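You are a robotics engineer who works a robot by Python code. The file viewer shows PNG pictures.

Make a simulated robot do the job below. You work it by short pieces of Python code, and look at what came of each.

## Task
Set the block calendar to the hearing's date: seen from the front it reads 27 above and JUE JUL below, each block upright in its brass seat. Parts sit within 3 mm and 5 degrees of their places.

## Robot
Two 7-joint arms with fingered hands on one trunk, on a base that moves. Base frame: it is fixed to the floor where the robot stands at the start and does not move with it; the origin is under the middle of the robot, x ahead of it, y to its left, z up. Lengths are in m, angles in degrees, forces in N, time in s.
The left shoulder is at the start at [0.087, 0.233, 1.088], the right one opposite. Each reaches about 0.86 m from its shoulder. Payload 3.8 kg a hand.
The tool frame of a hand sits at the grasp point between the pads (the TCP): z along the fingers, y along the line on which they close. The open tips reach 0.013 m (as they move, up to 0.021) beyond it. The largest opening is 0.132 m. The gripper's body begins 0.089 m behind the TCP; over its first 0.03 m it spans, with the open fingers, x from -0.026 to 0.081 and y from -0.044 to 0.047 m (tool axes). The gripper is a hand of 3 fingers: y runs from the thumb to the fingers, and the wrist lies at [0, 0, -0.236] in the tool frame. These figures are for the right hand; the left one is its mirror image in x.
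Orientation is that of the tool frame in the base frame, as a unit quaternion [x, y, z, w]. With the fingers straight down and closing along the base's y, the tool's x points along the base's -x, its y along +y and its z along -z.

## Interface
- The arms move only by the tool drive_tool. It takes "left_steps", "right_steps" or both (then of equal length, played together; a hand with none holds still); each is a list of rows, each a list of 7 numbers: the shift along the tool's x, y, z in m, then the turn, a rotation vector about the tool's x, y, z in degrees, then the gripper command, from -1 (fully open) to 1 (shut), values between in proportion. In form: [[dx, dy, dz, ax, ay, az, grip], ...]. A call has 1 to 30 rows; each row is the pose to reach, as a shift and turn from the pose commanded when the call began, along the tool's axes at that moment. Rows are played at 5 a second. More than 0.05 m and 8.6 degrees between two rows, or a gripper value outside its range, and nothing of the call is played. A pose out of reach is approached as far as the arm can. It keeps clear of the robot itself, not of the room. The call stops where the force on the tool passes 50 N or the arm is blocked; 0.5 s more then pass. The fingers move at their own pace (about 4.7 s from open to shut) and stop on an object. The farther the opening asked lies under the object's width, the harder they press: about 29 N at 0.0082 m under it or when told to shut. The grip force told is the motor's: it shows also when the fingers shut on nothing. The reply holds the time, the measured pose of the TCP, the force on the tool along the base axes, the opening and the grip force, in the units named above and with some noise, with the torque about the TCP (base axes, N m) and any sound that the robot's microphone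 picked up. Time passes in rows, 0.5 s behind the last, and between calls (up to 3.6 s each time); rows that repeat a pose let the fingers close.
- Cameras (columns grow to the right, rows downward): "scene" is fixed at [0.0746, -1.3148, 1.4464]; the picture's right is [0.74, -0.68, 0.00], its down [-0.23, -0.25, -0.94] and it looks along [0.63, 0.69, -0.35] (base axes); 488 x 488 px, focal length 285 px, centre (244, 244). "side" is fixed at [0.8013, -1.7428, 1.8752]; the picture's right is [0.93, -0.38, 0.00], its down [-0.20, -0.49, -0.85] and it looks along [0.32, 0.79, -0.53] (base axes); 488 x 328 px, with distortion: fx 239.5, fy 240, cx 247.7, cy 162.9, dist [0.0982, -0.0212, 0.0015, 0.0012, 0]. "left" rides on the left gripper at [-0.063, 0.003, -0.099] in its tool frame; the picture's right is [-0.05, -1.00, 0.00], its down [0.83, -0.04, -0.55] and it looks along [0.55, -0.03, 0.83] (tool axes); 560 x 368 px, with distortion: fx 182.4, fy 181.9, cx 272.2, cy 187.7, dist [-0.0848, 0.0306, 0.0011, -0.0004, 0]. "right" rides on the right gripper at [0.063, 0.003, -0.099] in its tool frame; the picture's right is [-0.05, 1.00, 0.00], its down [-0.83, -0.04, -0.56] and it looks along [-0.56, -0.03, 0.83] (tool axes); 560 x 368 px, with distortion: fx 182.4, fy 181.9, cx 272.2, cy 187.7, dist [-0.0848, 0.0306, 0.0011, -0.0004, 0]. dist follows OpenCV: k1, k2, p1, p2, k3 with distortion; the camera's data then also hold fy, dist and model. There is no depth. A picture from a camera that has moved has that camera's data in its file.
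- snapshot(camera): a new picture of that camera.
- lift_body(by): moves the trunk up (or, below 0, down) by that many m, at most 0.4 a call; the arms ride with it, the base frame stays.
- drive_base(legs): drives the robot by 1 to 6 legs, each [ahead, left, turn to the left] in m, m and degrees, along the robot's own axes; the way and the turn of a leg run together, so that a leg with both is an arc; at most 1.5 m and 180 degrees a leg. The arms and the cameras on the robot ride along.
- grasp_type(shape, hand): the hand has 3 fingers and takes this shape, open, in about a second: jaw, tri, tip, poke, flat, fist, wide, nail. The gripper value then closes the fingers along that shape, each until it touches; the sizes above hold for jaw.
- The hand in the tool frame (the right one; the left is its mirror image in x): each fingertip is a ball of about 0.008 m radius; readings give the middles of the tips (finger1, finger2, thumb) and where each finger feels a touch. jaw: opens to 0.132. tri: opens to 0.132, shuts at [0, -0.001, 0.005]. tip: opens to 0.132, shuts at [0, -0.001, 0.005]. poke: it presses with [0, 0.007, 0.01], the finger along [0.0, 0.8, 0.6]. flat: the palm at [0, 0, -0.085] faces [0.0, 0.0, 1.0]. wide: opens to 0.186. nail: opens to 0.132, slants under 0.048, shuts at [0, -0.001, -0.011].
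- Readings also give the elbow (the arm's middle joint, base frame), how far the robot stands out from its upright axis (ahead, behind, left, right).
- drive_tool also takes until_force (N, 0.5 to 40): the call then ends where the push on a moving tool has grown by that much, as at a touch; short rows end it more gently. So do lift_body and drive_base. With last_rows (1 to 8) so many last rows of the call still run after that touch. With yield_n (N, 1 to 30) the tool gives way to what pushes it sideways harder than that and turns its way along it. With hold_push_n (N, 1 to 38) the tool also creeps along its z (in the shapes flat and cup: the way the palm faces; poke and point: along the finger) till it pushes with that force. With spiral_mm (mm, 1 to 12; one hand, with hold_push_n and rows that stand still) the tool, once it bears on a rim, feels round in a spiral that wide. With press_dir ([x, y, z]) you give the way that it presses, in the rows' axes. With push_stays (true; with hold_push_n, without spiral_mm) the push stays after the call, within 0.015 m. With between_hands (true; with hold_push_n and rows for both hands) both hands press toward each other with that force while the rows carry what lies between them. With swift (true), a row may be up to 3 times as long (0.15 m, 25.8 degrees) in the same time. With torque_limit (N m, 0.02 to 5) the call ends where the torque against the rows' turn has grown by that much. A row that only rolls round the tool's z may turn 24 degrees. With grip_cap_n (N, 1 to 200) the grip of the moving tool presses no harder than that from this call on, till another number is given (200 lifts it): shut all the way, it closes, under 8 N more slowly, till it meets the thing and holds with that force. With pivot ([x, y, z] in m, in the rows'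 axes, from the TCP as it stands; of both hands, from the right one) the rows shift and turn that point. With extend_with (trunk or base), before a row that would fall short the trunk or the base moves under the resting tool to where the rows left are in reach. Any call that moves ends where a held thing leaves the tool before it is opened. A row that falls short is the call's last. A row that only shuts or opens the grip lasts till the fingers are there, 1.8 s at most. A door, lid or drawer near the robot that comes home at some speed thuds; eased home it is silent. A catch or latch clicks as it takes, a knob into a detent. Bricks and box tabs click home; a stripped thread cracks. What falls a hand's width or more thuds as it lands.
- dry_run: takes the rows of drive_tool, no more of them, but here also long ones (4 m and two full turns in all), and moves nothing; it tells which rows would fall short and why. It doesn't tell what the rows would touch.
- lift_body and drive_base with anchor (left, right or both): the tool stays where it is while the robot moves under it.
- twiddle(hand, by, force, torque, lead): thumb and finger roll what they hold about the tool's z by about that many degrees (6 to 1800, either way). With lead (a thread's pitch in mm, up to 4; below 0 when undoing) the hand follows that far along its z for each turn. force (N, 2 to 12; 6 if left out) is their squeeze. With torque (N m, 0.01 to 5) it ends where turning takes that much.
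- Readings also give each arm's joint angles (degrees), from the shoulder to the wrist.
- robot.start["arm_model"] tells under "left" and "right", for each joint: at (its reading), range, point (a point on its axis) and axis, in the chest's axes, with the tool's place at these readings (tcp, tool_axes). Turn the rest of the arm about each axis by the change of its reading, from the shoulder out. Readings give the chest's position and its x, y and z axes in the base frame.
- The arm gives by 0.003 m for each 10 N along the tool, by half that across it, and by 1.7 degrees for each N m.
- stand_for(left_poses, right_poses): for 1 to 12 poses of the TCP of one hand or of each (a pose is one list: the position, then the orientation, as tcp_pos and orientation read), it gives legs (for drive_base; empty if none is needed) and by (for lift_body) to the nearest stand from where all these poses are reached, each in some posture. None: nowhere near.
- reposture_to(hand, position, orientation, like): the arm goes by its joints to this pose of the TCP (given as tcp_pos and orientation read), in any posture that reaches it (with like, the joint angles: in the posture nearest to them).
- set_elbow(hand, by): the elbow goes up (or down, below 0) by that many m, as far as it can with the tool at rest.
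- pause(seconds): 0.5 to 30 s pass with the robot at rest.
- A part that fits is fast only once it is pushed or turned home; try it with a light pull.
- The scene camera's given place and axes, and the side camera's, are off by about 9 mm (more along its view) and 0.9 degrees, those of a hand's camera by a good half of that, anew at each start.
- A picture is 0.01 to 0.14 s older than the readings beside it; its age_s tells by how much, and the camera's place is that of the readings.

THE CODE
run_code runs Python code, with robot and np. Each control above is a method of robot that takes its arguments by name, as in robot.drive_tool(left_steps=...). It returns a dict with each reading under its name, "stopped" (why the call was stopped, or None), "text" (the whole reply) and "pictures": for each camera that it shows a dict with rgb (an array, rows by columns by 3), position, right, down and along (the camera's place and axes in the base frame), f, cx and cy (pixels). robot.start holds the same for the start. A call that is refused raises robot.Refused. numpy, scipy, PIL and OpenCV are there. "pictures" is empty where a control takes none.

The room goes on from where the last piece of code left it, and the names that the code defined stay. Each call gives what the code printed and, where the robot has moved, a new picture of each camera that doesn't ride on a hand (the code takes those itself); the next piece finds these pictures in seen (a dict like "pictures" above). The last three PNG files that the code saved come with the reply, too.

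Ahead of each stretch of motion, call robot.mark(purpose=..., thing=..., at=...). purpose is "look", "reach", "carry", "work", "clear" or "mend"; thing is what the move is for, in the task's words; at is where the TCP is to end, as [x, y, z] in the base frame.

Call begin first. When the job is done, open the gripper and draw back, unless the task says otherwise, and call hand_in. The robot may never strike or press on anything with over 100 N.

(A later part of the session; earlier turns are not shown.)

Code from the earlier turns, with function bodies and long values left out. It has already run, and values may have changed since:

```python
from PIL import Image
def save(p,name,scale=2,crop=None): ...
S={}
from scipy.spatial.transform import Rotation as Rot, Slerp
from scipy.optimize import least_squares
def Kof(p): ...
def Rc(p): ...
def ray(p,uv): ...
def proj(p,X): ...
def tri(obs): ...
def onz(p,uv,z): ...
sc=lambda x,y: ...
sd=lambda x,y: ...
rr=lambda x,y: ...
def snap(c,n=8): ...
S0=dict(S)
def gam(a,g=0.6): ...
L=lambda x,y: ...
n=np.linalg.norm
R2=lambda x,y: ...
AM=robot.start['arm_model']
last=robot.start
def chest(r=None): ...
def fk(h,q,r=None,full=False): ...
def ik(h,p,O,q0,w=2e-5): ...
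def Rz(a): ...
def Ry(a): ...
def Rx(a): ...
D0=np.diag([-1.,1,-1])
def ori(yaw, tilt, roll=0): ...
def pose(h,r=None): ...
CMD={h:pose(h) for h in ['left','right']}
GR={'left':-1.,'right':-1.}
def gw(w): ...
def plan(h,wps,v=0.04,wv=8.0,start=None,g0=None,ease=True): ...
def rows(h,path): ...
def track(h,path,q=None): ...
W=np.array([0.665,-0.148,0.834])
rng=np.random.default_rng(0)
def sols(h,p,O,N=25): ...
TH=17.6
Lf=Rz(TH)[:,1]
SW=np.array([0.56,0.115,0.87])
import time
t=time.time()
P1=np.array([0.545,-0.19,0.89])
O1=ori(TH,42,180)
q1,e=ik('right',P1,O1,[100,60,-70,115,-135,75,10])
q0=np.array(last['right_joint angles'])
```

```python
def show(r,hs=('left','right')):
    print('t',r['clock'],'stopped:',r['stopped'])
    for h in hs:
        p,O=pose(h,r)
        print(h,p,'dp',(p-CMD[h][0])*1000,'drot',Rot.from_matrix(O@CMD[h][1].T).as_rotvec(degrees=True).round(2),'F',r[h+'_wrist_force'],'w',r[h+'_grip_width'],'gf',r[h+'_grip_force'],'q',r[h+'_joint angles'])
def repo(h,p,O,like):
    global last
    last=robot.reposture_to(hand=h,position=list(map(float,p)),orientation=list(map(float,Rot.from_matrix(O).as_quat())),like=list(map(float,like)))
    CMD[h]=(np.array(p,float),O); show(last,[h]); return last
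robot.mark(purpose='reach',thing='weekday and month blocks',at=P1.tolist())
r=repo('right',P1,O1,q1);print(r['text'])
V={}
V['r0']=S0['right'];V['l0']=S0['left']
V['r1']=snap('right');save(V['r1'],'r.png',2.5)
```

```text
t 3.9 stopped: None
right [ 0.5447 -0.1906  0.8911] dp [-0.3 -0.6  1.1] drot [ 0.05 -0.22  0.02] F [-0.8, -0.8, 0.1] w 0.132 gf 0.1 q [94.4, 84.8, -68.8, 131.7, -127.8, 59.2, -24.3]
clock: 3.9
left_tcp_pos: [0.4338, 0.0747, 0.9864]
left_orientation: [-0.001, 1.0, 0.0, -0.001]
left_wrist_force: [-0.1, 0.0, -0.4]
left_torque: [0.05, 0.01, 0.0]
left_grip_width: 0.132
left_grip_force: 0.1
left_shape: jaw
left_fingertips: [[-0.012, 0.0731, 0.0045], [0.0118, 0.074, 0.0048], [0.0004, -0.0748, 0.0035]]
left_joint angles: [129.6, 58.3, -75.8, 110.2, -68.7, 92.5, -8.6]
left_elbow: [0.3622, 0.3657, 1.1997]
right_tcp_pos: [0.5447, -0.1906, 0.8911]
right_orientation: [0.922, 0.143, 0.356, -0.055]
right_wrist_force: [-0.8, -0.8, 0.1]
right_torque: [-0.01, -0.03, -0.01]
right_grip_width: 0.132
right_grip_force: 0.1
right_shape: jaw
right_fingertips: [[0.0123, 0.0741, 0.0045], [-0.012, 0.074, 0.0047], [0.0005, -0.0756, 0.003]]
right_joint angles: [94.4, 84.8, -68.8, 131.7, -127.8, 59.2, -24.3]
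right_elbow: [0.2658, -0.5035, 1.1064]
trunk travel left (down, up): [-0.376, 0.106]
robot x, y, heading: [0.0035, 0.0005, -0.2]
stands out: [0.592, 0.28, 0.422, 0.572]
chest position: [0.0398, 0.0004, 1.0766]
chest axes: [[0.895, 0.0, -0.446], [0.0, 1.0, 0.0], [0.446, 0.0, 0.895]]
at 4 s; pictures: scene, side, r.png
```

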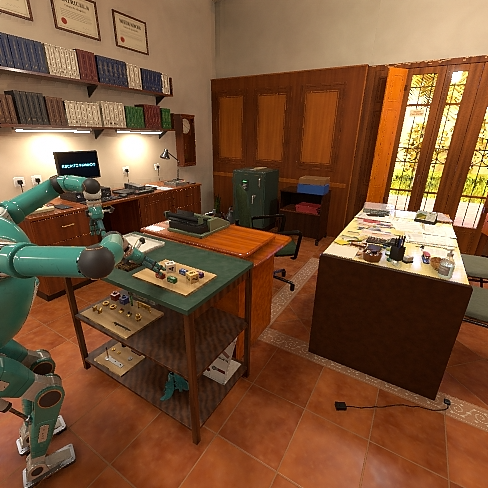

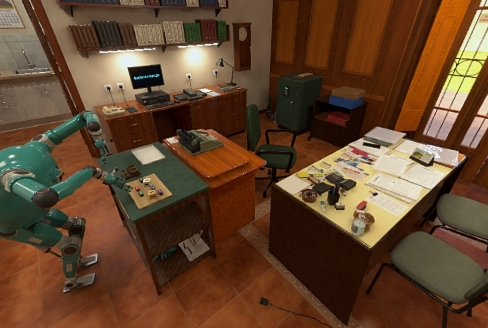

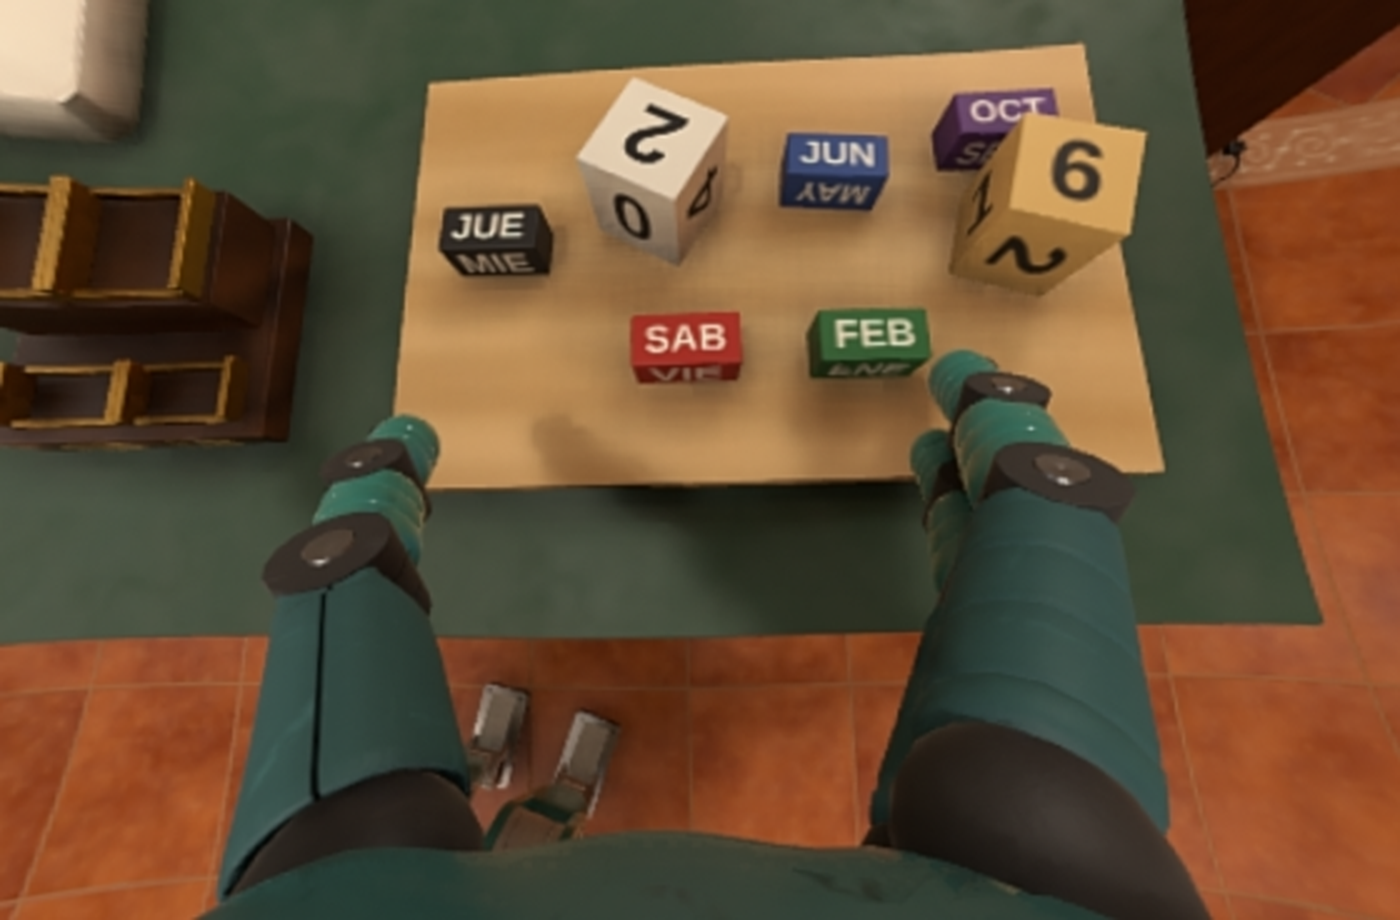

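```python
save(gam(V['r1']['rgb']),'a.png',9,(0,60,135,190))
save(gam(V['r1']['rgb']),'b.png',9,(165,20,305,125))
save(gam(V['r1']['rgb']),'c.png',8,(300,10,470,130))
```

```text
at 4 s; pictures: a.png, b.png, c.png
```

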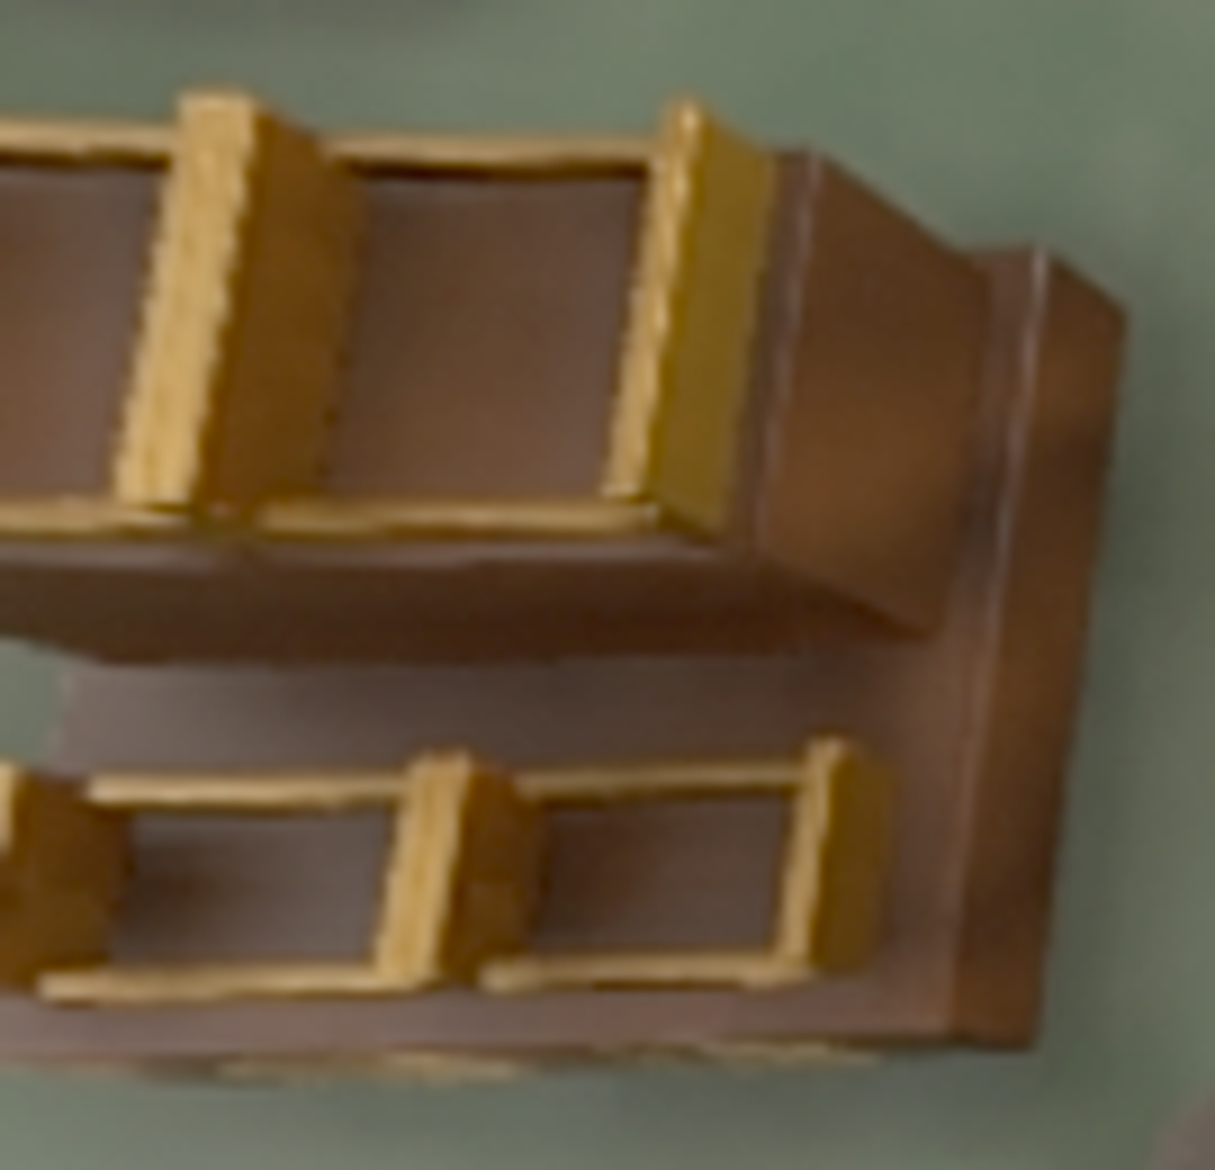

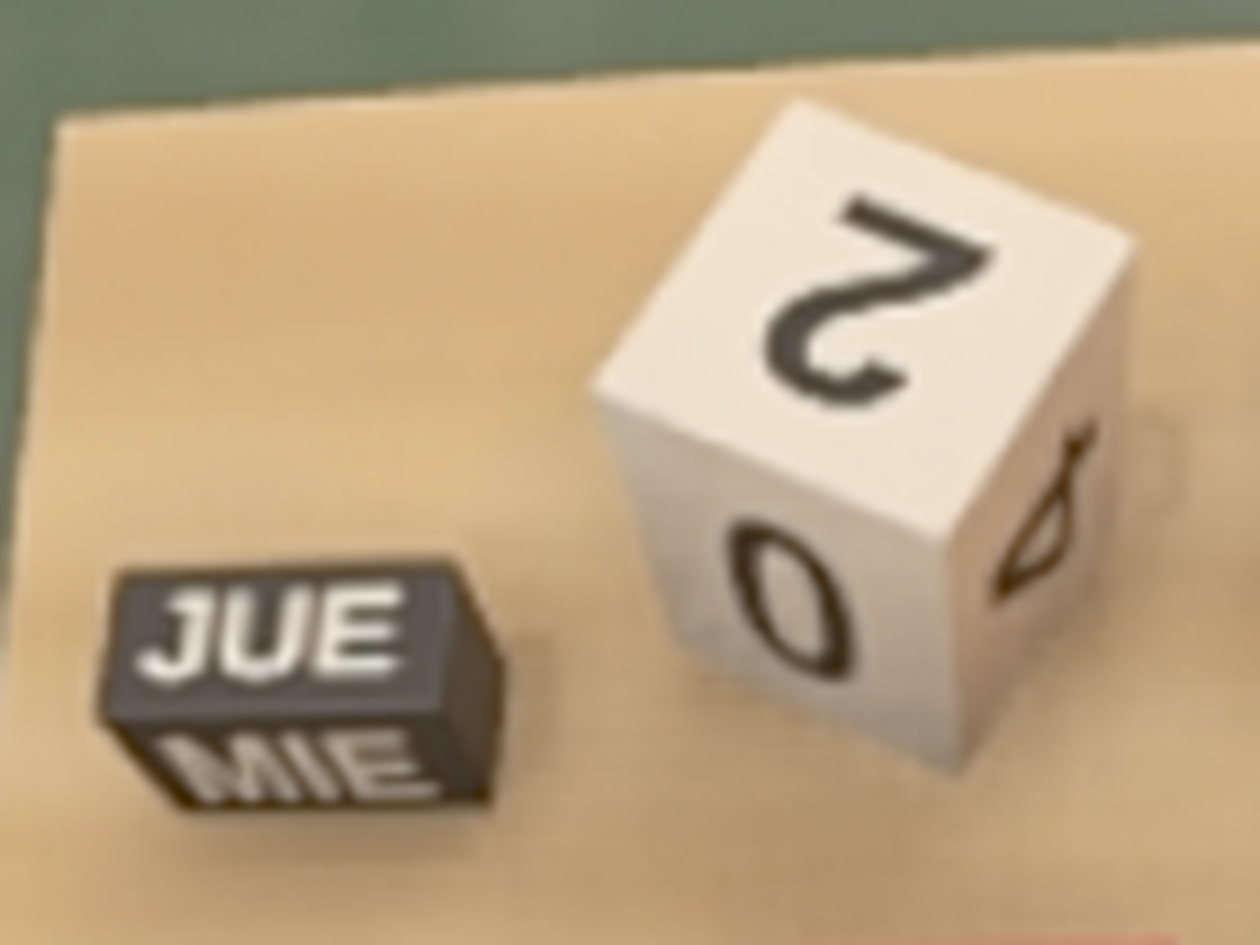

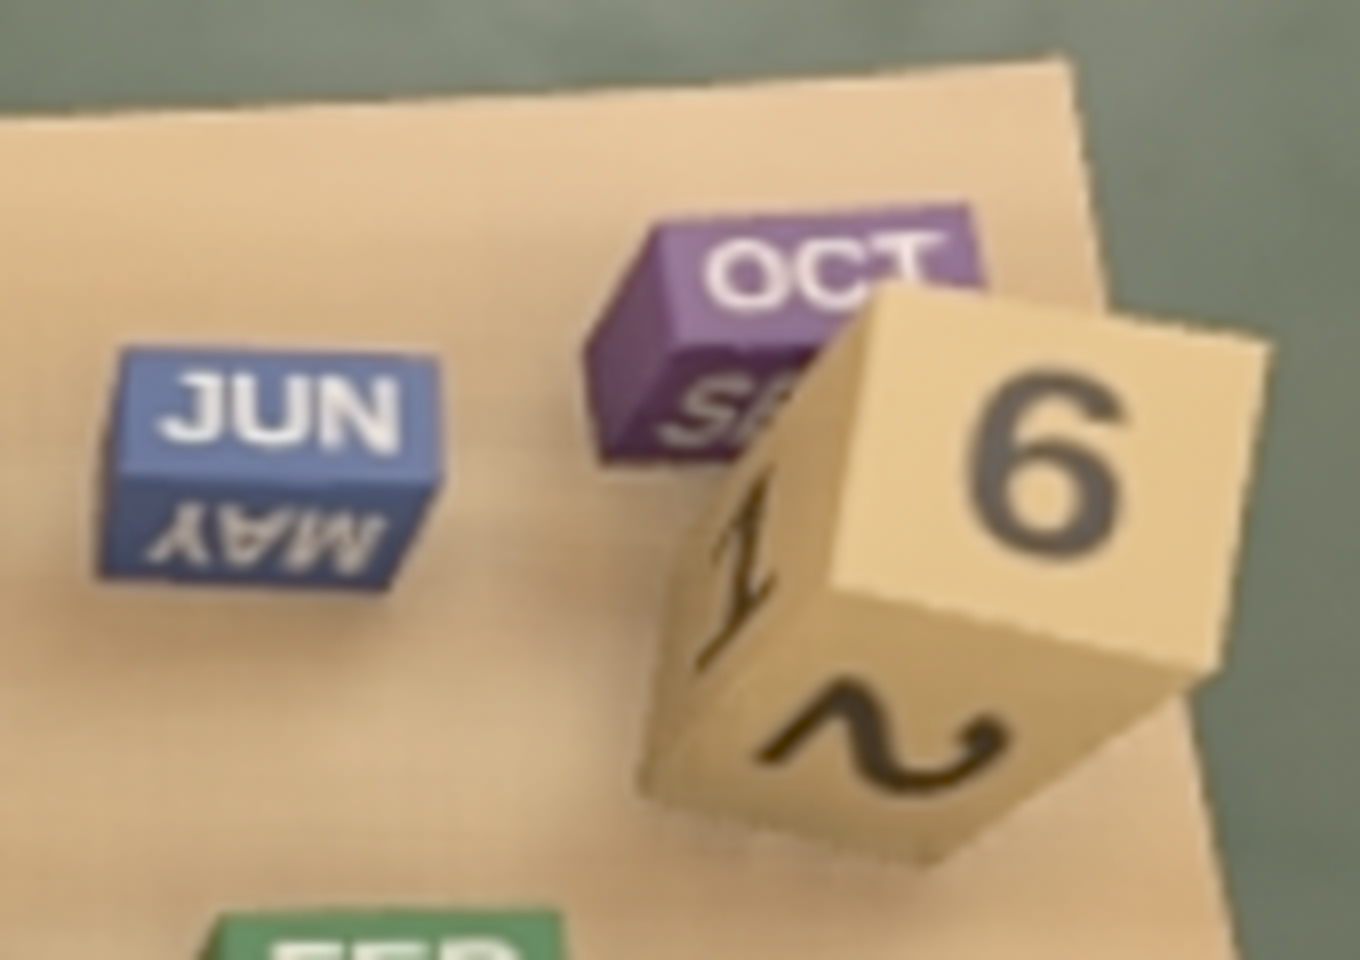

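```python
OBS=[]
def add(view,crop,scale,d,flip=False,sig=0.5):
    for k,(x,y) in d.items():
        uv=(crop[0]-x/scale-.5,crop[1]-y/scale-.5) if flip else (crop[0]+x/scale-.5,crop[1]+y/scale-.5)
        OBS.append((view,k,np.array(uv),sig))
PR=dict(bx=.657,by=-.199,byaw=17.4,bz=.811,bw=.168,bd=.11,cube=.043,bl=.042,bs=.02,
 white_x=.665,white_y=-.148,white_yaw=-12,yellow_x=.689,yellow_y=-.305,yellow_yaw=0,black_x=.627,black_y=-.081,black_yaw=15,blue_x=.695,blue_y=-.22,blue_yaw=12,
 sx=.513,sy=.073,syaw=17.6,zb=.817,Lo=.052,Do=.015,t=.003,hs=.01,hf=.004,dm=.0035,au=.055,zu=.845,Du=.026,Lu=.052,hu=.012,stf=.027,stb=.085,stw=.055,pf=-.022,pb=.09,pw=.06,zt=.805)
def pt(k,P):
    o=k[0]
    if o=='board': return np.array([P['bx'],P['by'],P['bz']])+Rz_(P['byaw'])@[k[1]*P['bd'],k[2]*P['bw'],0]
    if o+'_x' in P:
        d=[P['cube']]*3 if o[:3] in('whi','yel') else [P['bs'],P['bl'],P['bs']]
        return np.array([P[o+'_x'],P[o+'_y'],P['bz']])+Rz_(P[o+'_yaw'])@[k[1]*d[0]/2,k[2]*d[1]/2,k[3]*d[2]]
    a,l,z=k[1:4]
    if o=='lo': v=[a*P['Do'],l*P['Lo'],P['zb']+z*P['hs']]
    if o=='li': v=[a*P['Do'],l*(P['Lo']-P['t']),P['zb']+z*P['hs']]
    if o=='ld': v=[a*P['Do'],l*P['dm'],P['zb']+z*P['hs']]
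    if o=='uo': v=[P['au']+a*P['Du'],l*P['Lu'],P['zu']+z*P['hu']]
    if o=='ui': v=[P['au']+a*P['Du'],l*(P['Lu']-P['t']),P['zu']+z*P['hu']]
    if o=='ud': v=[P['au']+a*P['Du'],l*P['dm'],P['zu']+z*P['hu']]
    if o=='st': v=[P['stb'] if a>0 else P['stf'],l*P['stw'],P['zu'] if z else P['zb']]
    if o=='pl': v=[P['pb'] if a>0 else P['pf'],l*P['pw'],P['zb'] if z else P['zt']]
    return np.array([P['sx'],P['sy'],0])+Rz_(P['syaw'])@v
def Rz_(a):
    c,s=np.cos(np.radians(a)),np.sin(np.radians(a));return np.array([[c,-s,0],[s,c,0],[0,0,1]])
add('r1',(0,60),9,{('lo',1,-1,1):(850,738),('li',1,-1,1):(812,740),('li',-1,-1,1):(775,960),('lo',-1,-1,1):(812,958),('lo',-1,-1,0):(868,975),('lo',1,-1,0):(893,780),
('ld',1,1,1):(412,755),('ld',1,-1,1):(472,752),('ld',-1,1,1):(372,978),('ld',-1,-1,1):(437,975),('li',1,1,1):(22,762),
('ui',1,-1,1):(668,97),('uo',1,-1,1):(703,100),('ui',-1,-1,1):(605,497),('uo',-1,-1,1):(645,497),('uo',-1,-1,0):(720,535),('uo',1,-1,0):(778,160),
('ud',1,1,1):(180,92),('ud',1,-1,1):(255,93),('ud',-1,1,1):(112,508),('ud',-1,-1,1):(192,507),
('st',1,-1,1):(818,150),('st',-1,-1,1):(758,552),('st',-1,-1,0):(930,637),('pl',1,-1,1):(1042,250),('pl',-1,-1,1):(948,1030),('pl',1,-1,0):(1128,312),('pl',-1,-1,0):(1037,1048)})
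add('l0',(200,0),8,{('lo',1,1,1):(268,428),('lo',-1,1,1):(328,643),('lo',1,-1,1):(962,212),('lo',-1,-1,1):(982,450),('ld',1,1,1):(580,322),('ld',1,-1,1):(628,310),('ld',-1,1,1):(622,552),('ld',-1,-1,1):(668,538),('uo',-1,1,1):(180,247),('ud',-1,1,1):(540,112),('ud',-1,-1,1):(592,98),('pl',-1,1,1):(293,695),('pl',-1,-1,1):(1030,485)})
add('l0',(0,0),2,{('board',-1,1):(759,143)},sig=.8)
add('r1',(165,20),9,{('board',1,1):(57,122),('white',1,1,1):(797,95),('white',1,-1,1):(1140,238),('white',-1,-1,1):(945,540),('white',-1,1,1):(588,385),('white',-1,-1,0):(960,780),('white',-1,1,0):(678,648),
('black',1,1,1):(115,568),('black',1,-1,1):(455,553),('black',-1,-1,1):(440,710),('black',-1,1,1):(97,718),('black',-1,1,0):(182,812),('black',-1,-1,0):(494,808),('black',1,-1,0):(506,660)})
add('r1',(300,10),8,{('board',1,-1):(1068,56),('blue',1,1,1):(122,346),('blue',1,-1,1):(440,355),('blue',-1,-1,1):(444,483),('blue',-1,1,1):(115,473),('blue',-1,1,0):(95,580),('blue',-1,-1,0):(390,591),
('yellow',1,1,1):(880,278),('yellow',1,-1,1):(1273,343),('yellow',-1,-1,1):(1217,670),('yellow',-1,1,1):(832,585),('yellow',-1,1,0):(637,793),('yellow',-1,-1,0):(935,865)})
add('r1',(0,0),2.5,{('board',-1,-1):(1164,471)},sig=.7)
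add('r0',(375,275),7,{('board',-1,1):(278,635),('board',1,1):(207,268),('board',1,-1):(868,117),('board',-1,-1):(1075,412)},flip=True)
add('r0',(340,260),12,{('white',1,1,1):(365,180),('white',1,-1,1):(535,205),('white',-1,-1,1):(497,322),('white',-1,1,1):(320,305),('white',-1,-1,0):(505,440),('yellow',-1,-1,1):(1152,218),('yellow',-1,1,1):(968,222)},flip=True)
CC={'r':np.zeros(6),'l':np.zeros(6)};VC={}
def cam(v,CC_=None,vc=None):
    p=dict(V[v]); c=(CC_ or CC)[v[0]]+(VC.get(v,np.zeros(6)) if vc is None else vc)
    R=Rc(p); p['position']=p['position']+R@c[:3]; R=R@Rot.from_rotvec(c[3:]).as_matrix()
    p['right'],p['down'],p['along']=R.T; return p
EXTRA=[]
def BA(verbose=True):
    keys=list(PR); views=sorted({o[0] for o in OBS}); p0=np.array([PR[k] for k in keys],float)
    sk=np.array([10. if 'yaw' in k else .02 for k in keys])
    sc_=np.array([.003,.003,.004,.006,.006,.006]); sv=np.array([.0003]*3+[.001]*3)
    def un(x):
        P=dict(zip(keys,p0+x[:len(keys)]*sk)); y=x[len(keys):].reshape(-1,6)
        return P,{'r':y[0]*sc_,'l':y[1]*sc_},{v:y[2+i]*sv for i,v in enumerate(views)}
    def f(x,det=False):
        P,C,W_=un(x); res=[];dd=[]
        for v in views:
            ob=[o for o in OBS if o[0]==v]
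            e=(proj(cam(v,C,W_[v]),np.array([pt(o[1],P) for o in ob]))-np.array([o[2] for o in ob]))
            res.append((e/np.array([[o[3]] for o in ob])).ravel()); dd+=[(v,o[1],ee) for o,ee in zip(ob,e)]
        for g in EXTRA: res.append(np.ravel(g(P,C,W_)))
        return dd if det else np.r_[np.concatenate(res),x]
    s=least_squares(f,np.zeros(len(keys)+12+6*len(views)),loss='soft_l1',f_scale=2)
    P,C,W_=un(s.x); PR.update(P);CC.update(C);VC.update(W_)
    sd_=np.sqrt(np.diag(np.linalg.inv(s.jac.T@s.jac)))
    dd=f(s.x,True); print('rms',np.sqrt(np.mean([e**2 for _,_,e in dd])),[(v,k,e.round(1)) for v,k,e in dd if n(e)>1.2])
    if verbose: print(' '.join(f"{k}={P[k]:.4f}({sd_[i]*sk[i]:.4f})" for i,k in enumerate(keys))); print(CC, sd_[len(keys):len(keys)+12]*np.r_[sc_,sc_])
BA()
```

```text
rms 0.4012812026558452 [('l0', ('pl', -1, -1, 1), array([ 1.4, -0.1])), ('r1', ('lo', 1, -1, 0), array([ 0.7, -2. ])), ('r1', ('st', -1, -1, 0), array([1.3, 0.3])), ('r1', ('pl', -1, -1, 1), array([-1.1, -0.4]))]
bx=0.6616(0.0018) by=-0.1954(0.0008) byaw=16.9728(0.3145) bz=0.8120(0.0029) bw=0.1698(0.0011) bd=0.1098(0.0008) cube=0.0434(0.0003) bl=0.0434(0.0005) bs=0.0209(0.0003) white_x=0.6686(0.0018) white_y=-0.1456(0.0010) white_yaw=-13.4119(0.5044) yellow_x=0.6943(0.0022) yellow_y=-0.3042(0.0011) yellow_yaw=0.5462(0.5339) black_x=0.6294(0.0016) black_y=-0.0798(0.0012) black_yaw=14.5098(0.6564) blue_x=0.7011(0.0020) blue_y=-0.2180(0.0010) blue_yaw=12.8223(0.7084) sx=0.5168(0.0015) sy=0.0712(0.0020) syaw=17.2452(0.2740) zb=0.8148(0.0030) Lo=0.0526(0.0006) Do=0.0148(0.0002) t=0.0042(0.0004) hs=0.0076(0.0005) hf=0.0040(0.0200) dm=0.0037(0.0001) au=0.0599(0.0005) zu=0.8379(0.0029) Du=0.0258(0.0003) Lu=0.0525(0.0006) hu=0.0083(0.0004) stf=0.0321(0.0006) stb=0.0864(0.0010) stw=0.0564(0.0008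) pf=-0.0218(0.0004) pb=0.0908(0.0009) pw=0.0629(0.0008) zt=0.8005(0.0031)
{'r': array([ 0.0025,  0.0021,  0.0018, -0.0007, -0.0024, -0.0036]), 'l': array([ 0.0013, -0.0002, -0.0047,  0.0017, -0.0001,  0.0037])} [0.001  0.0012 0.0027 0.0024 0.0021 0.0044 0.0022 0.0023 0.0024 0.0055 0.0048 0.005 ]
at 4 s; pictures: none, as the robot has not moved
```

```python
def seat(which):
    P=PR; lo=which[0]=='l'; s=1 if which[1]=='l' else -1
    return np.array([P['sx'],P['sy'],0])+Rz_(P['syaw'])@[0 if lo else P['au'],s*((P['Lo'] if lo else P['Lu']))/2,P['zb'] if lo else P['zu']]
def obj(o): return np.array([PR[o+'_x'],PR[o+'_y'],PR['bz']])
Z=np.array([0,0,1.]);TH=17.2
def keyposes(tb=30,ty=35):
    return {'kpick':(obj('black')+Z*.012,ori(14.5,-tb,180)),'kplace':(seat('ll')+Z*.015,ori(TH,90-tb,180)),
    'bpick':(obj('blue')+Z*.012,ori(12.8,0,90)),'bplace':(seat('lr')+Z*.015,ori(TH,0,270)),
    'wpick':(obj('white')+Z*.025,ori(-13.4,45,180)),'wplace':(seat('ul')+Z*.025,ori(TH,45,0)),
    'ypick':(obj('yellow')+Z*.025,ori(.5,-ty,180)),'ypre':(obj('yellow')+Z*.075,ori(.5,-ty,180)),'yplace':(seat('ur')+Z*.025,ori(TH-90,90-ty,180))}
def rel(b,p,O):
    R=Rz_(b[2]).T; return R@(p-np.array([b[0],b[1],0])),R@O
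RG=np.array(AM['right']['range'])
def best(p,O,q0=[125,60,-90,90,-100,80,0]):
    mid=RG.mean(1);half=(RG[:,1]-RG[:,0])/2
    def f(q):
        a,B=fk('right',q); m=half-abs(q-mid); m[6]=90
        return np.r_[a-p,0.2*Rot.from_matrix(B@O.T).as_rotvec(),0.002*np.exp(-m/12)]
    s=least_squares(f,q0,x_scale=50); m=(half-abs(s.x-mid))[:6]
    return s.x,n(s.fun[:6]),m.min()
for b in [(.05,-.05,30),(.10,-.05,20),(.08,-.05,35),(.12,-.02,20),(.1,-.1,30)]:
    print(b)
    for k,(p,O) in keyposes().items():
        pp,OO=rel(b,p,O);q,e,m=best(pp,OO);js=fk('right',q,full=True)[2];print('  ',k,q.round(0),round(e,4),round(m),js[3].round(2),js[5].round(2))
for uv in [(1322,624),(0,645)]: 
    x=onz(cam('r1'),np.array(uv)/2.5,.803);print(x,x@Rz_(TH)[:,0])
```

```text
(0.05, -0.05, 30)
   kpick [ 120.   69. -114.   74.  -48.   89.  -56.] 0.0 26 [ 0.34 -0.43  1.15] [ 0.6  -0.35  1.03]
   kplace [ 138.   25. -129.  135. -137.   95.   74.] 0.0 9 [ 0.39 -0.19  1.19] [ 0.27 -0.06  0.95]
   bpick [ 105.   99.  -93.   96.  -78.   72. -145.] 0.0 43 [ 0.2  -0.53  1.15] [ 0.48 -0.47  1.06]
   bplace [121.  67. -97. 116. -83.  71.  85.] 0.0 28 [ 0.34 -0.42  1.16] [ 0.46 -0.15  1.07]
   wpick [ 121.   90. -117.  135. -140.   83.   37.] 0.0 9 [ 0.25 -0.5   1.16] [ 0.37 -0.28  1.  ]
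   wplace [ 132.   51. -112.  128. -130.   81.  218.] 0.0 16 [ 0.38 -0.33  1.19] [ 0.37 -0.08  1.03]
   ypick [ 112.   79. -125.   44.  -42.  103.  -84.] 0.0 12 [ 0.3  -0.48  1.12] [ 0.55 -0.61  1.03]
   ypre [ 120.   80. -130.   45.  -42.  108.  -83.] 0.0 7 [ 0.29 -0.48  1.15] [ 0.55 -0.61  1.08]
   yplace [ 136.   19. -131.   68.  -63.  102.   70.] 0.0 13 [ 0.39 -0.16  1.17] [0.56 0.02 1.  ]
(0.1, -0.05, 20)
   kpick [ 123.   57. -113.   77.  -47.   87.  -51.] 0.0 28 [ 0.37 -0.37  1.15] [ 0.6  -0.22  1.03]
   kplace [ 144.   10. -124.  130. -131.   92.   75.] 0.0 14 [ 0.36 -0.1   1.2 ] [0.23 0.01 0.95]
   bpick [ 112.   88.  -96.  101.  -80.   72. -138.] 0.0 43 [ 0.26 -0.5   1.15] [ 0.51 -0.36  1.06]
   bplace [124.  51. -95. 114. -83.  71.  89.] 0.0 30 [ 0.39 -0.34  1.16] [ 0.43 -0.05  1.07]
   wpick [ 127.   72. -119.  135. -136.   85.   45.] 0.0 9 [ 0.32 -0.44  1.17] [ 0.36 -0.19  1.  ]
   wplace [ 135.   35. -108.  124. -127.   81.  220.] 0.0 20 [ 0.39 -0.24  1.2 ] [0.33 0.   1.03]
   ypick [ 118.   72. -123.   56.  -44.   99.  -75.] 0.0 16 [ 0.32 -0.45  1.14] [ 0.6  -0.49  1.03]
   ypre [ 126.   74. -127.   57.  -43.  104.  -74.] 0.0 11 [ 0.32 -0.45  1.17] [ 0.6  -0.49  1.08]
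   yplace [ 140.    3. -131.   62.  -58.  103.   67.] 0.0 12 [ 0.36 -0.07  1.16] [0.5  0.14 1.  ]
(0.08, -0.05, 35)
   kpick [ 118.   81. -110.   89.  -52.   86.  -48.] 0.0 29 [ 0.29 -0.48  1.15] [ 0.54 -0.38  1.03]
   kplace [ 141.   19. -132.  139. -129.   96.   87.] 0.0 5 [ 0.38 -0.15  1.2 ] [ 0.24 -0.06  0.95]
   bpick [  68.  111.  -59.  106.  -76.   69. -142.] 0.0 36 [ 0.14 -0.54  1.16] [ 0.41 -0.49  1.06]
   bplace [123.  73. -99. 125. -85.  70.  94.] 0.0 19 [ 0.32 -0.44  1.17] [ 0.42 -0.18  1.07]
   wpick [ -42.  125.   45.  137. -136.   82.   43.] 0.0 7 [ 0.2  -0.51  1.18] [ 0.32 -0.29  1.  ]
   wplace [ 137.   52. -117.  135. -128.   84.  228.] 0.0 9 [ 0.37 -0.33  1.21] [ 0.33 -0.09  1.03]
   ypick [-52. 135.  23.  53. -25.  95. -87.] 0.0 12 [ 0.24 -0.49  1.16] [ 0.47 -0.64  1.03]
   ypre [-42. 132.  21.  55. -30. 101. -84.] 0.0 14 [ 0.23 -0.49  1.18] [ 0.47 -0.64  1.08]
   yplace [ 137.   26. -130.   81.  -62.  101.   79.] 0.0 14 [ 0.39 -0.19  1.19] [ 0.54 -0.01  1.  ]
(0.12, -0.02, 20)
   kpick [ 123.   63. -111.   86.  -50.   85.  -49.] 0.0 30 [ 0.36 -0.4   1.15] [ 0.58 -0.24  1.03]
   kplace [ 147.    6. -125.  136. -129.   93.   84.] 0.0 8 [ 0.34 -0.07  1.2 ] [ 0.2  -0.01  0.95]
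   bpick [ 110.   94.  -94.  106.  -81.   72. -139.] 0.0 38 [ 0.23 -0.52  1.15] [ 0.48 -0.38  1.06]
   bplace [124.  56. -96. 122. -84.  71.  93.] 0.0 22 [ 0.38 -0.36  1.16] [ 0.4  -0.08  1.07]
   wpick [ 129.   76. -124.  141. -140.   85.   47.] 0.0001 3 [ 0.3  -0.45  1.18] [ 0.33 -0.21  1.  ]
   wplace [ 138.   36. -111.  132. -127.   82.  227.] 0.0 12 [ 0.39 -0.24  1.21] [ 0.3  -0.02  1.03]
   ypick [ 118.   79. -122.   63.  -48.   98.  -74.] 0.0 17 [ 0.3  -0.47  1.14] [ 0.57 -0.51  1.03]
   ypre [ 127.   81. -126.   64.  -47.  103.  -74.] 0.0 12 [ 0.29 -0.47  1.17] [ 0.57 -0.51  1.08]
   yplace [ 142.    8. -129.   75.  -58.  100.   75.] 0.0 15 [ 0.36 -0.09  1.19] [0.47 0.11 1.  ]
(0.1, -0.1, 30)
   kpick [ 121.   66. -110.   84.  -49.   85.  -45.] 0.0 30 [ 0.35 -0.42  1.15] [ 0.58 -0.28  1.03]
   kplace [ 143.   12. -124.  127. -125.   92.   77.] 0.0 17 [ 0.37 -0.11  1.2 ] [0.25 0.01 0.95]
   bpick [ 107.   98.  -93.  108.  -81.   72. -131.] 0.0 36 [ 0.21 -0.53  1.15] [ 0.46 -0.4   1.06]
   bplace [123.  56. -96. 115. -83.  71.  95.] 0.0 29 [ 0.37 -0.36  1.16] [ 0.44 -0.09  1.07]
   wpick [ 129.   75. -122.  138. -133.   89.   52.] 0.0 6 [ 0.31 -0.45  1.18] [ 0.35 -0.21  1.  ]
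   wplace [ 136.   38. -110.  123. -123.   83.  224.] 0.0 21 [ 0.39 -0.25  1.2 ] [ 0.35 -0.01  1.03]
   ypick [ 117.   87. -119.   70.  -47.   96.  -66.] 0.0 19 [ 0.26 -0.5   1.15] [ 0.53 -0.54  1.03]
   ypre [ 127.   89. -124.   71.  -47.  101.  -65.] 0.0 14 [ 0.25 -0.5   1.17] [ 0.53 -0.54  1.08]
   yplace [ 137.    9. -133.   60.  -55.  105.   70.] 0.0 10 [ 0.37 -0.1   1.16] [0.54 0.09 1.  ]
[ 0.5602 -0.4631  0.803 ] 0.3982046795636068
[0.3927 0.0884 0.803 ] 0.4012759169961602
at 4 s; pictures: none, as the robot has not moved
```

```python
def dry(wps,h='right',b=None):
    if b is not None: wps=[(*rel(b,p,O),g) for p,O,g in wps]
    try: return robot.dry_run(**{h+'_steps':rows(h,[(p,O,0 if g is None else g) for p,O,g in wps])})['text'].split('\n')[0]
    except robot.Refused as e: return 'REF '+str(e)
def seq(K,names):
    w=[]
    for k in names:
        p,O=K[k]; w+=[(p+Z*.05,O,0),(p,O,0),(p+Z*.05,O,0)]
    return w
for b in [(0.02,-.02,25),(.05,-.05,30),(.06,-.08,25),(.10,-.05,20),(.1,-.1,30)]:
  for tb in (30,38):
    K=keyposes(tb)
    print(b,tb,'K',dry(seq(K,['kpick','kplace']),b=b))
  print(b,'Y',dry(seq(K,['ypick','yplace']),b=b))
  K['wpick']=(K['wpick'][0],ori(-13.4,45,0));K['wplace']=(K['wplace'][0],ori(TH,45,180))
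  print(b,'W',dry([(K['bpick'][0]+Z*.05,K['bpick'][1],0)]+seq(K,['wpick'])+[(np.array([.6,-.02,.92]),ori(0,45,90),0)]+seq(K,['wplace']),b=b))
```

```text
(0.02, -0.02, 25) 30 K every row is in reach
(0.02, -0.02, 25) 38 K every row is in reach
(0.02, -0.02, 25) Y right hand would fall short: row 1, 2, 3 (row 1: joint 6 at its end (1 is at the shoulder); short by 0.017 m and 4.0 degrees; another posture of the arm reaches the last pose; with extend_with the robot looks for a place from which the rows are in reach)
(0.02, -0.02, 25) W every row is in reach
(0.05, -0.05, 30) 30 K every row is in reach
(0.05, -0.05, 30) 38 K every row is in reach
(0.05, -0.05, 30) Y every row is in reach
(0.05, -0.05, 30) W every row is in reach
(0.06, -0.08, 25) 30 K every row is in reach
(0.06, -0.08, 25) 38 K every row is in reach
(0.06, -0.08, 25) Y right hand would fall short: row 4, 6 (row 4: the arm would meet the other arm; short by 0.017 m and 5.0 degrees; no clear posture reaches the last pose from here; it does with the base 0.071 m ahead and 0.071 to the left; it does with the tool turned by [15.0, -2.0, 0.0] degrees about the base axes; with extend_with the robot looks for a place from which the rows are in reach)
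(0.06, -0.08, 25) W right hand would fall short: row 7 (row 7: the arm would meet the other arm; short by 0.035 m and 0.0 degrees; another posture of the arm reaches the last pose; with extend_with the robot looks for a place from which the rows are in reach)
(0.1, -0.05, 20) 30 K every row is in reach
(0.1, -0.05, 20) 38 K every row is in reach
(0.1, -0.05, 20) Y right hand would fall short: row 4, 5, 6 (row 4: the arm would meet the other arm; short by 0.087 m and 27.0 degrees; the last pose is in reach with the trunk moved by 0.1 m; with extend_with the robot looks for a place from which the rows are in reach)
(0.1, -0.05, 20) W every row is in reach
(0.1, -0.1, 30) 30 K every row is in reach
(0.1, -0.1, 30) 38 K every row is in reach
(0.1, -0.1, 30) Y right hand would fall short: row 4, 6 (row 4: the arm would meet the other arm; short by 0.026 m and 8.0 degrees; the last pose is in reach with the trunk moved by 0.05 m; with extend_with the robot looks for a place from which the rows are in reach)
(0.1, -0.1, 30) W every row is in reach
at 4 s; pictures: scene, side
```

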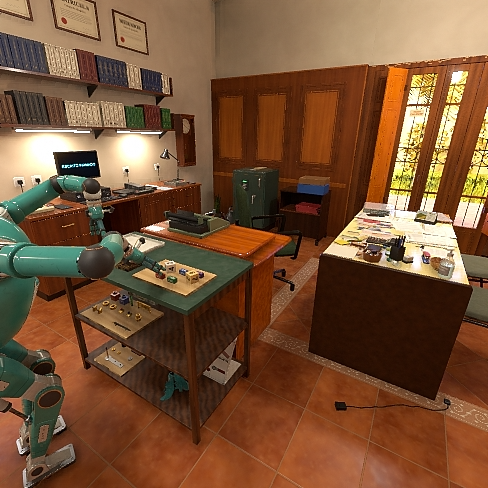

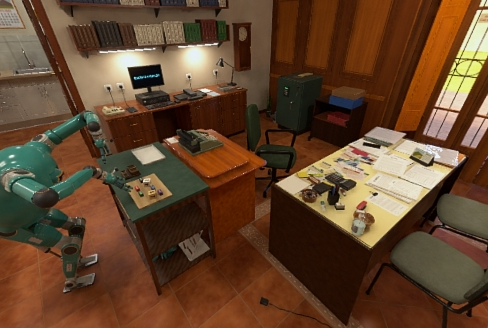

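```python
def sync(h):
    CMD[h]=pose(h)
robot.mark(purpose='reach',thing='JUE block',at=[0.624,0.055,0.891])
last=robot.drive_base(legs=[[0.043,-0.064,30]])
print(last['text'])
sync('left');sync('right')
V['r2']=snap('right');V['l2']=snap('left')
save(gam(V['r2']['rgb'],.75),'r.png',2.5);save(V['l2'],'l.png',2)
```

```text
clock: 5.8
left_tcp_pos: [0.3939, 0.2339, 0.988]
left_orientation: [-0.262, 0.965, -0.002, 0.001]
left_wrist_force: [-0.6, -0.1, 0.0]
left_torque: [0.01, 0.0, 0.01]
left_grip_width: 0.132
left_grip_force: 0.1
left_shape: jaw
left_fingertips: [[-0.012, 0.0731, 0.0045], [0.0118, 0.074, 0.0048], [0.0004, -0.0748, 0.0035]]
left_joint angles: [129.6, 58.4, -75.8, 110.2, -68.7, 92.5, -8.5]
left_elbow: [0.1894, 0.4476, 1.1989]
right_tcp_pos: [0.6233, 0.0619, 0.8893]
right_orientation: [0.853, 0.378, 0.329, -0.147]
right_wrist_force: [-0.3, 0.1, -0.2]
right_torque: [0.03, -0.05, 0.03]
right_grip_width: 0.132
right_grip_force: 0.1
right_shape: jaw
right_fingertips: [[0.0123, 0.0741, 0.0045], [-0.012, 0.074, 0.0047], [0.0005, -0.0756, 0.003]]
right_joint angles: [94.4, 84.8, -68.8, 131.7, -127.7, 59.3, -24.2]
right_elbow: [0.542, -0.3526, 1.1067]
trunk travel left (down, up): [-0.378, 0.104]
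robot x, y, heading: [0.0573, -0.0471, 30.3]
stands out: [0.591, 0.28, 0.423, 0.572]
chest position: [0.092, -0.0297, 1.0775]
chest axes: [[0.7734, 0.4509, -0.4457], [-0.5037, 0.8639, -0.0001], [0.3849, 0.2246, 0.8952]]
at 6 s; pictures: scene, side, r.png, l.png
```

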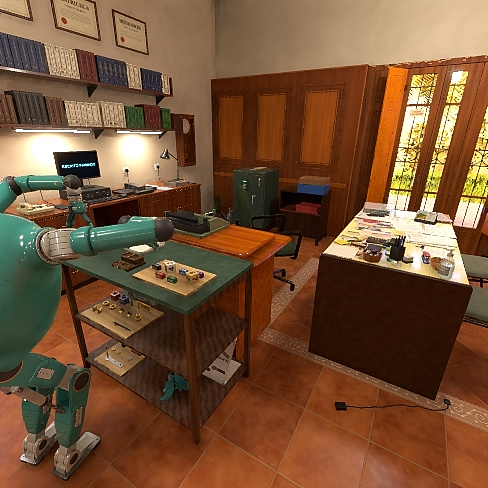

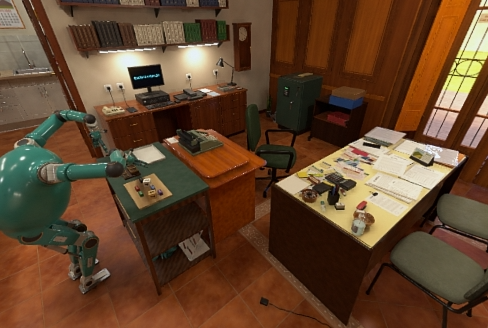

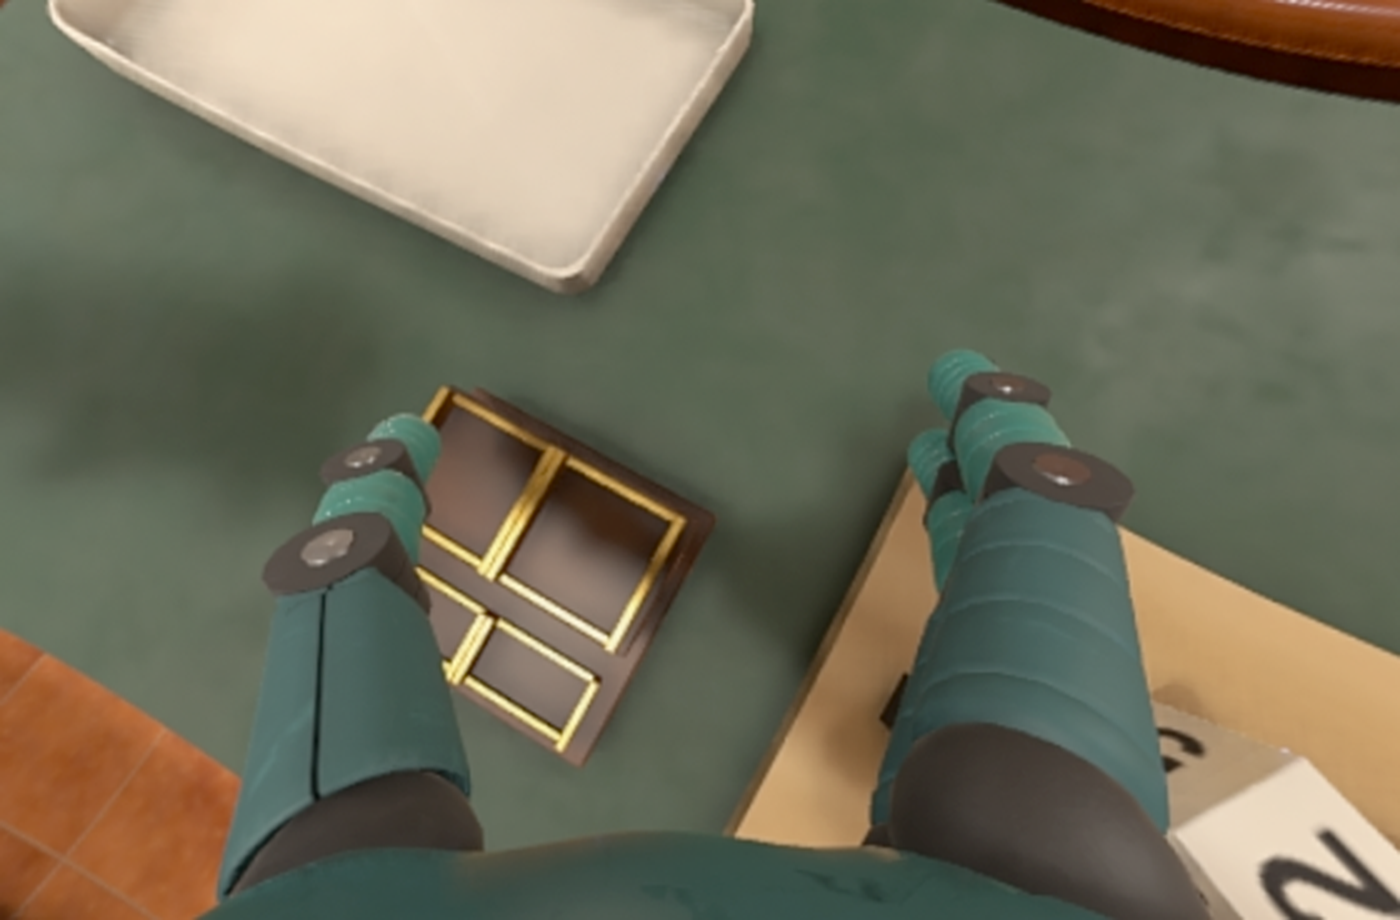

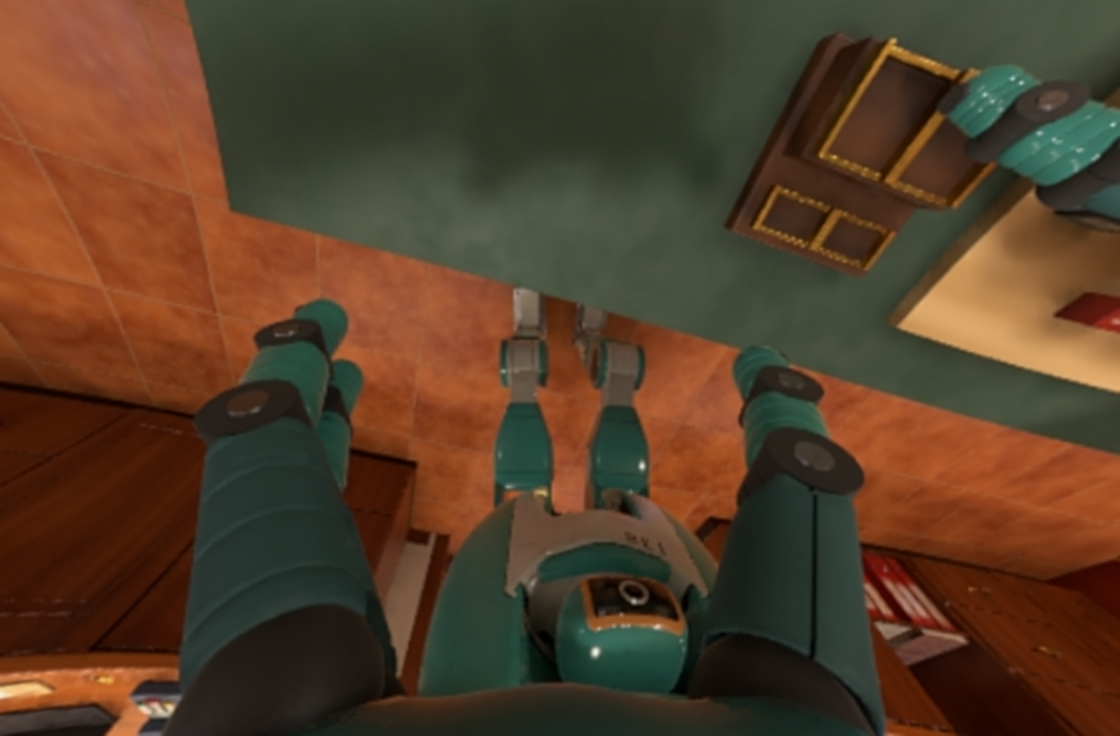

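```python
from PIL import ImageDraw
def standkeys():
    return [(o,a,l,1) for o in ['lo','ld','uo','ud','st','pl'] for a in (1,-1) for l in (1,-1)]
def boxkeys(o): return [(o,a,l,z) for a in (1,-1) for l in (1,-1) for z in (0,1)]
def over(v,name,crop,scale,keys=(),pts=(),segs=(),g=.7):
    a=gam(V[v]['rgb'],g)[crop[1]:crop[3],crop[0]:crop[2]]
    im=Image.fromarray(a).resize((int(a.shape[1]*scale),int(a.shape[0]*scale)),Image.BICUBIC);d=ImageDraw.Draw(im)
    T=lambda X:(proj(cam(v),np.array(X))+.5-np.array(crop[:2]))*scale
    X=[pt(k,PR) for k in keys]+list(pts)
    if len(X):
        for u in T(X): d.ellipse([u[0]-2.5,u[1]-2.5,u[0]+2.5,u[1]+2.5],fill=(255,0,255))
    for s in segs:
        u=T(np.linspace(s[0],s[1],6)); d.line([tuple(x) for x in u],fill=(0,255,255),width=1)
    im.save(name)
over('r2','a.png',(160,148,292,312),7,standkeys())
over('l2','b.png',(355,10,505,170),7,standkeys()+[('board',-1,1)])
```

```text
at 6 s; pictures: a.png, b.png
```

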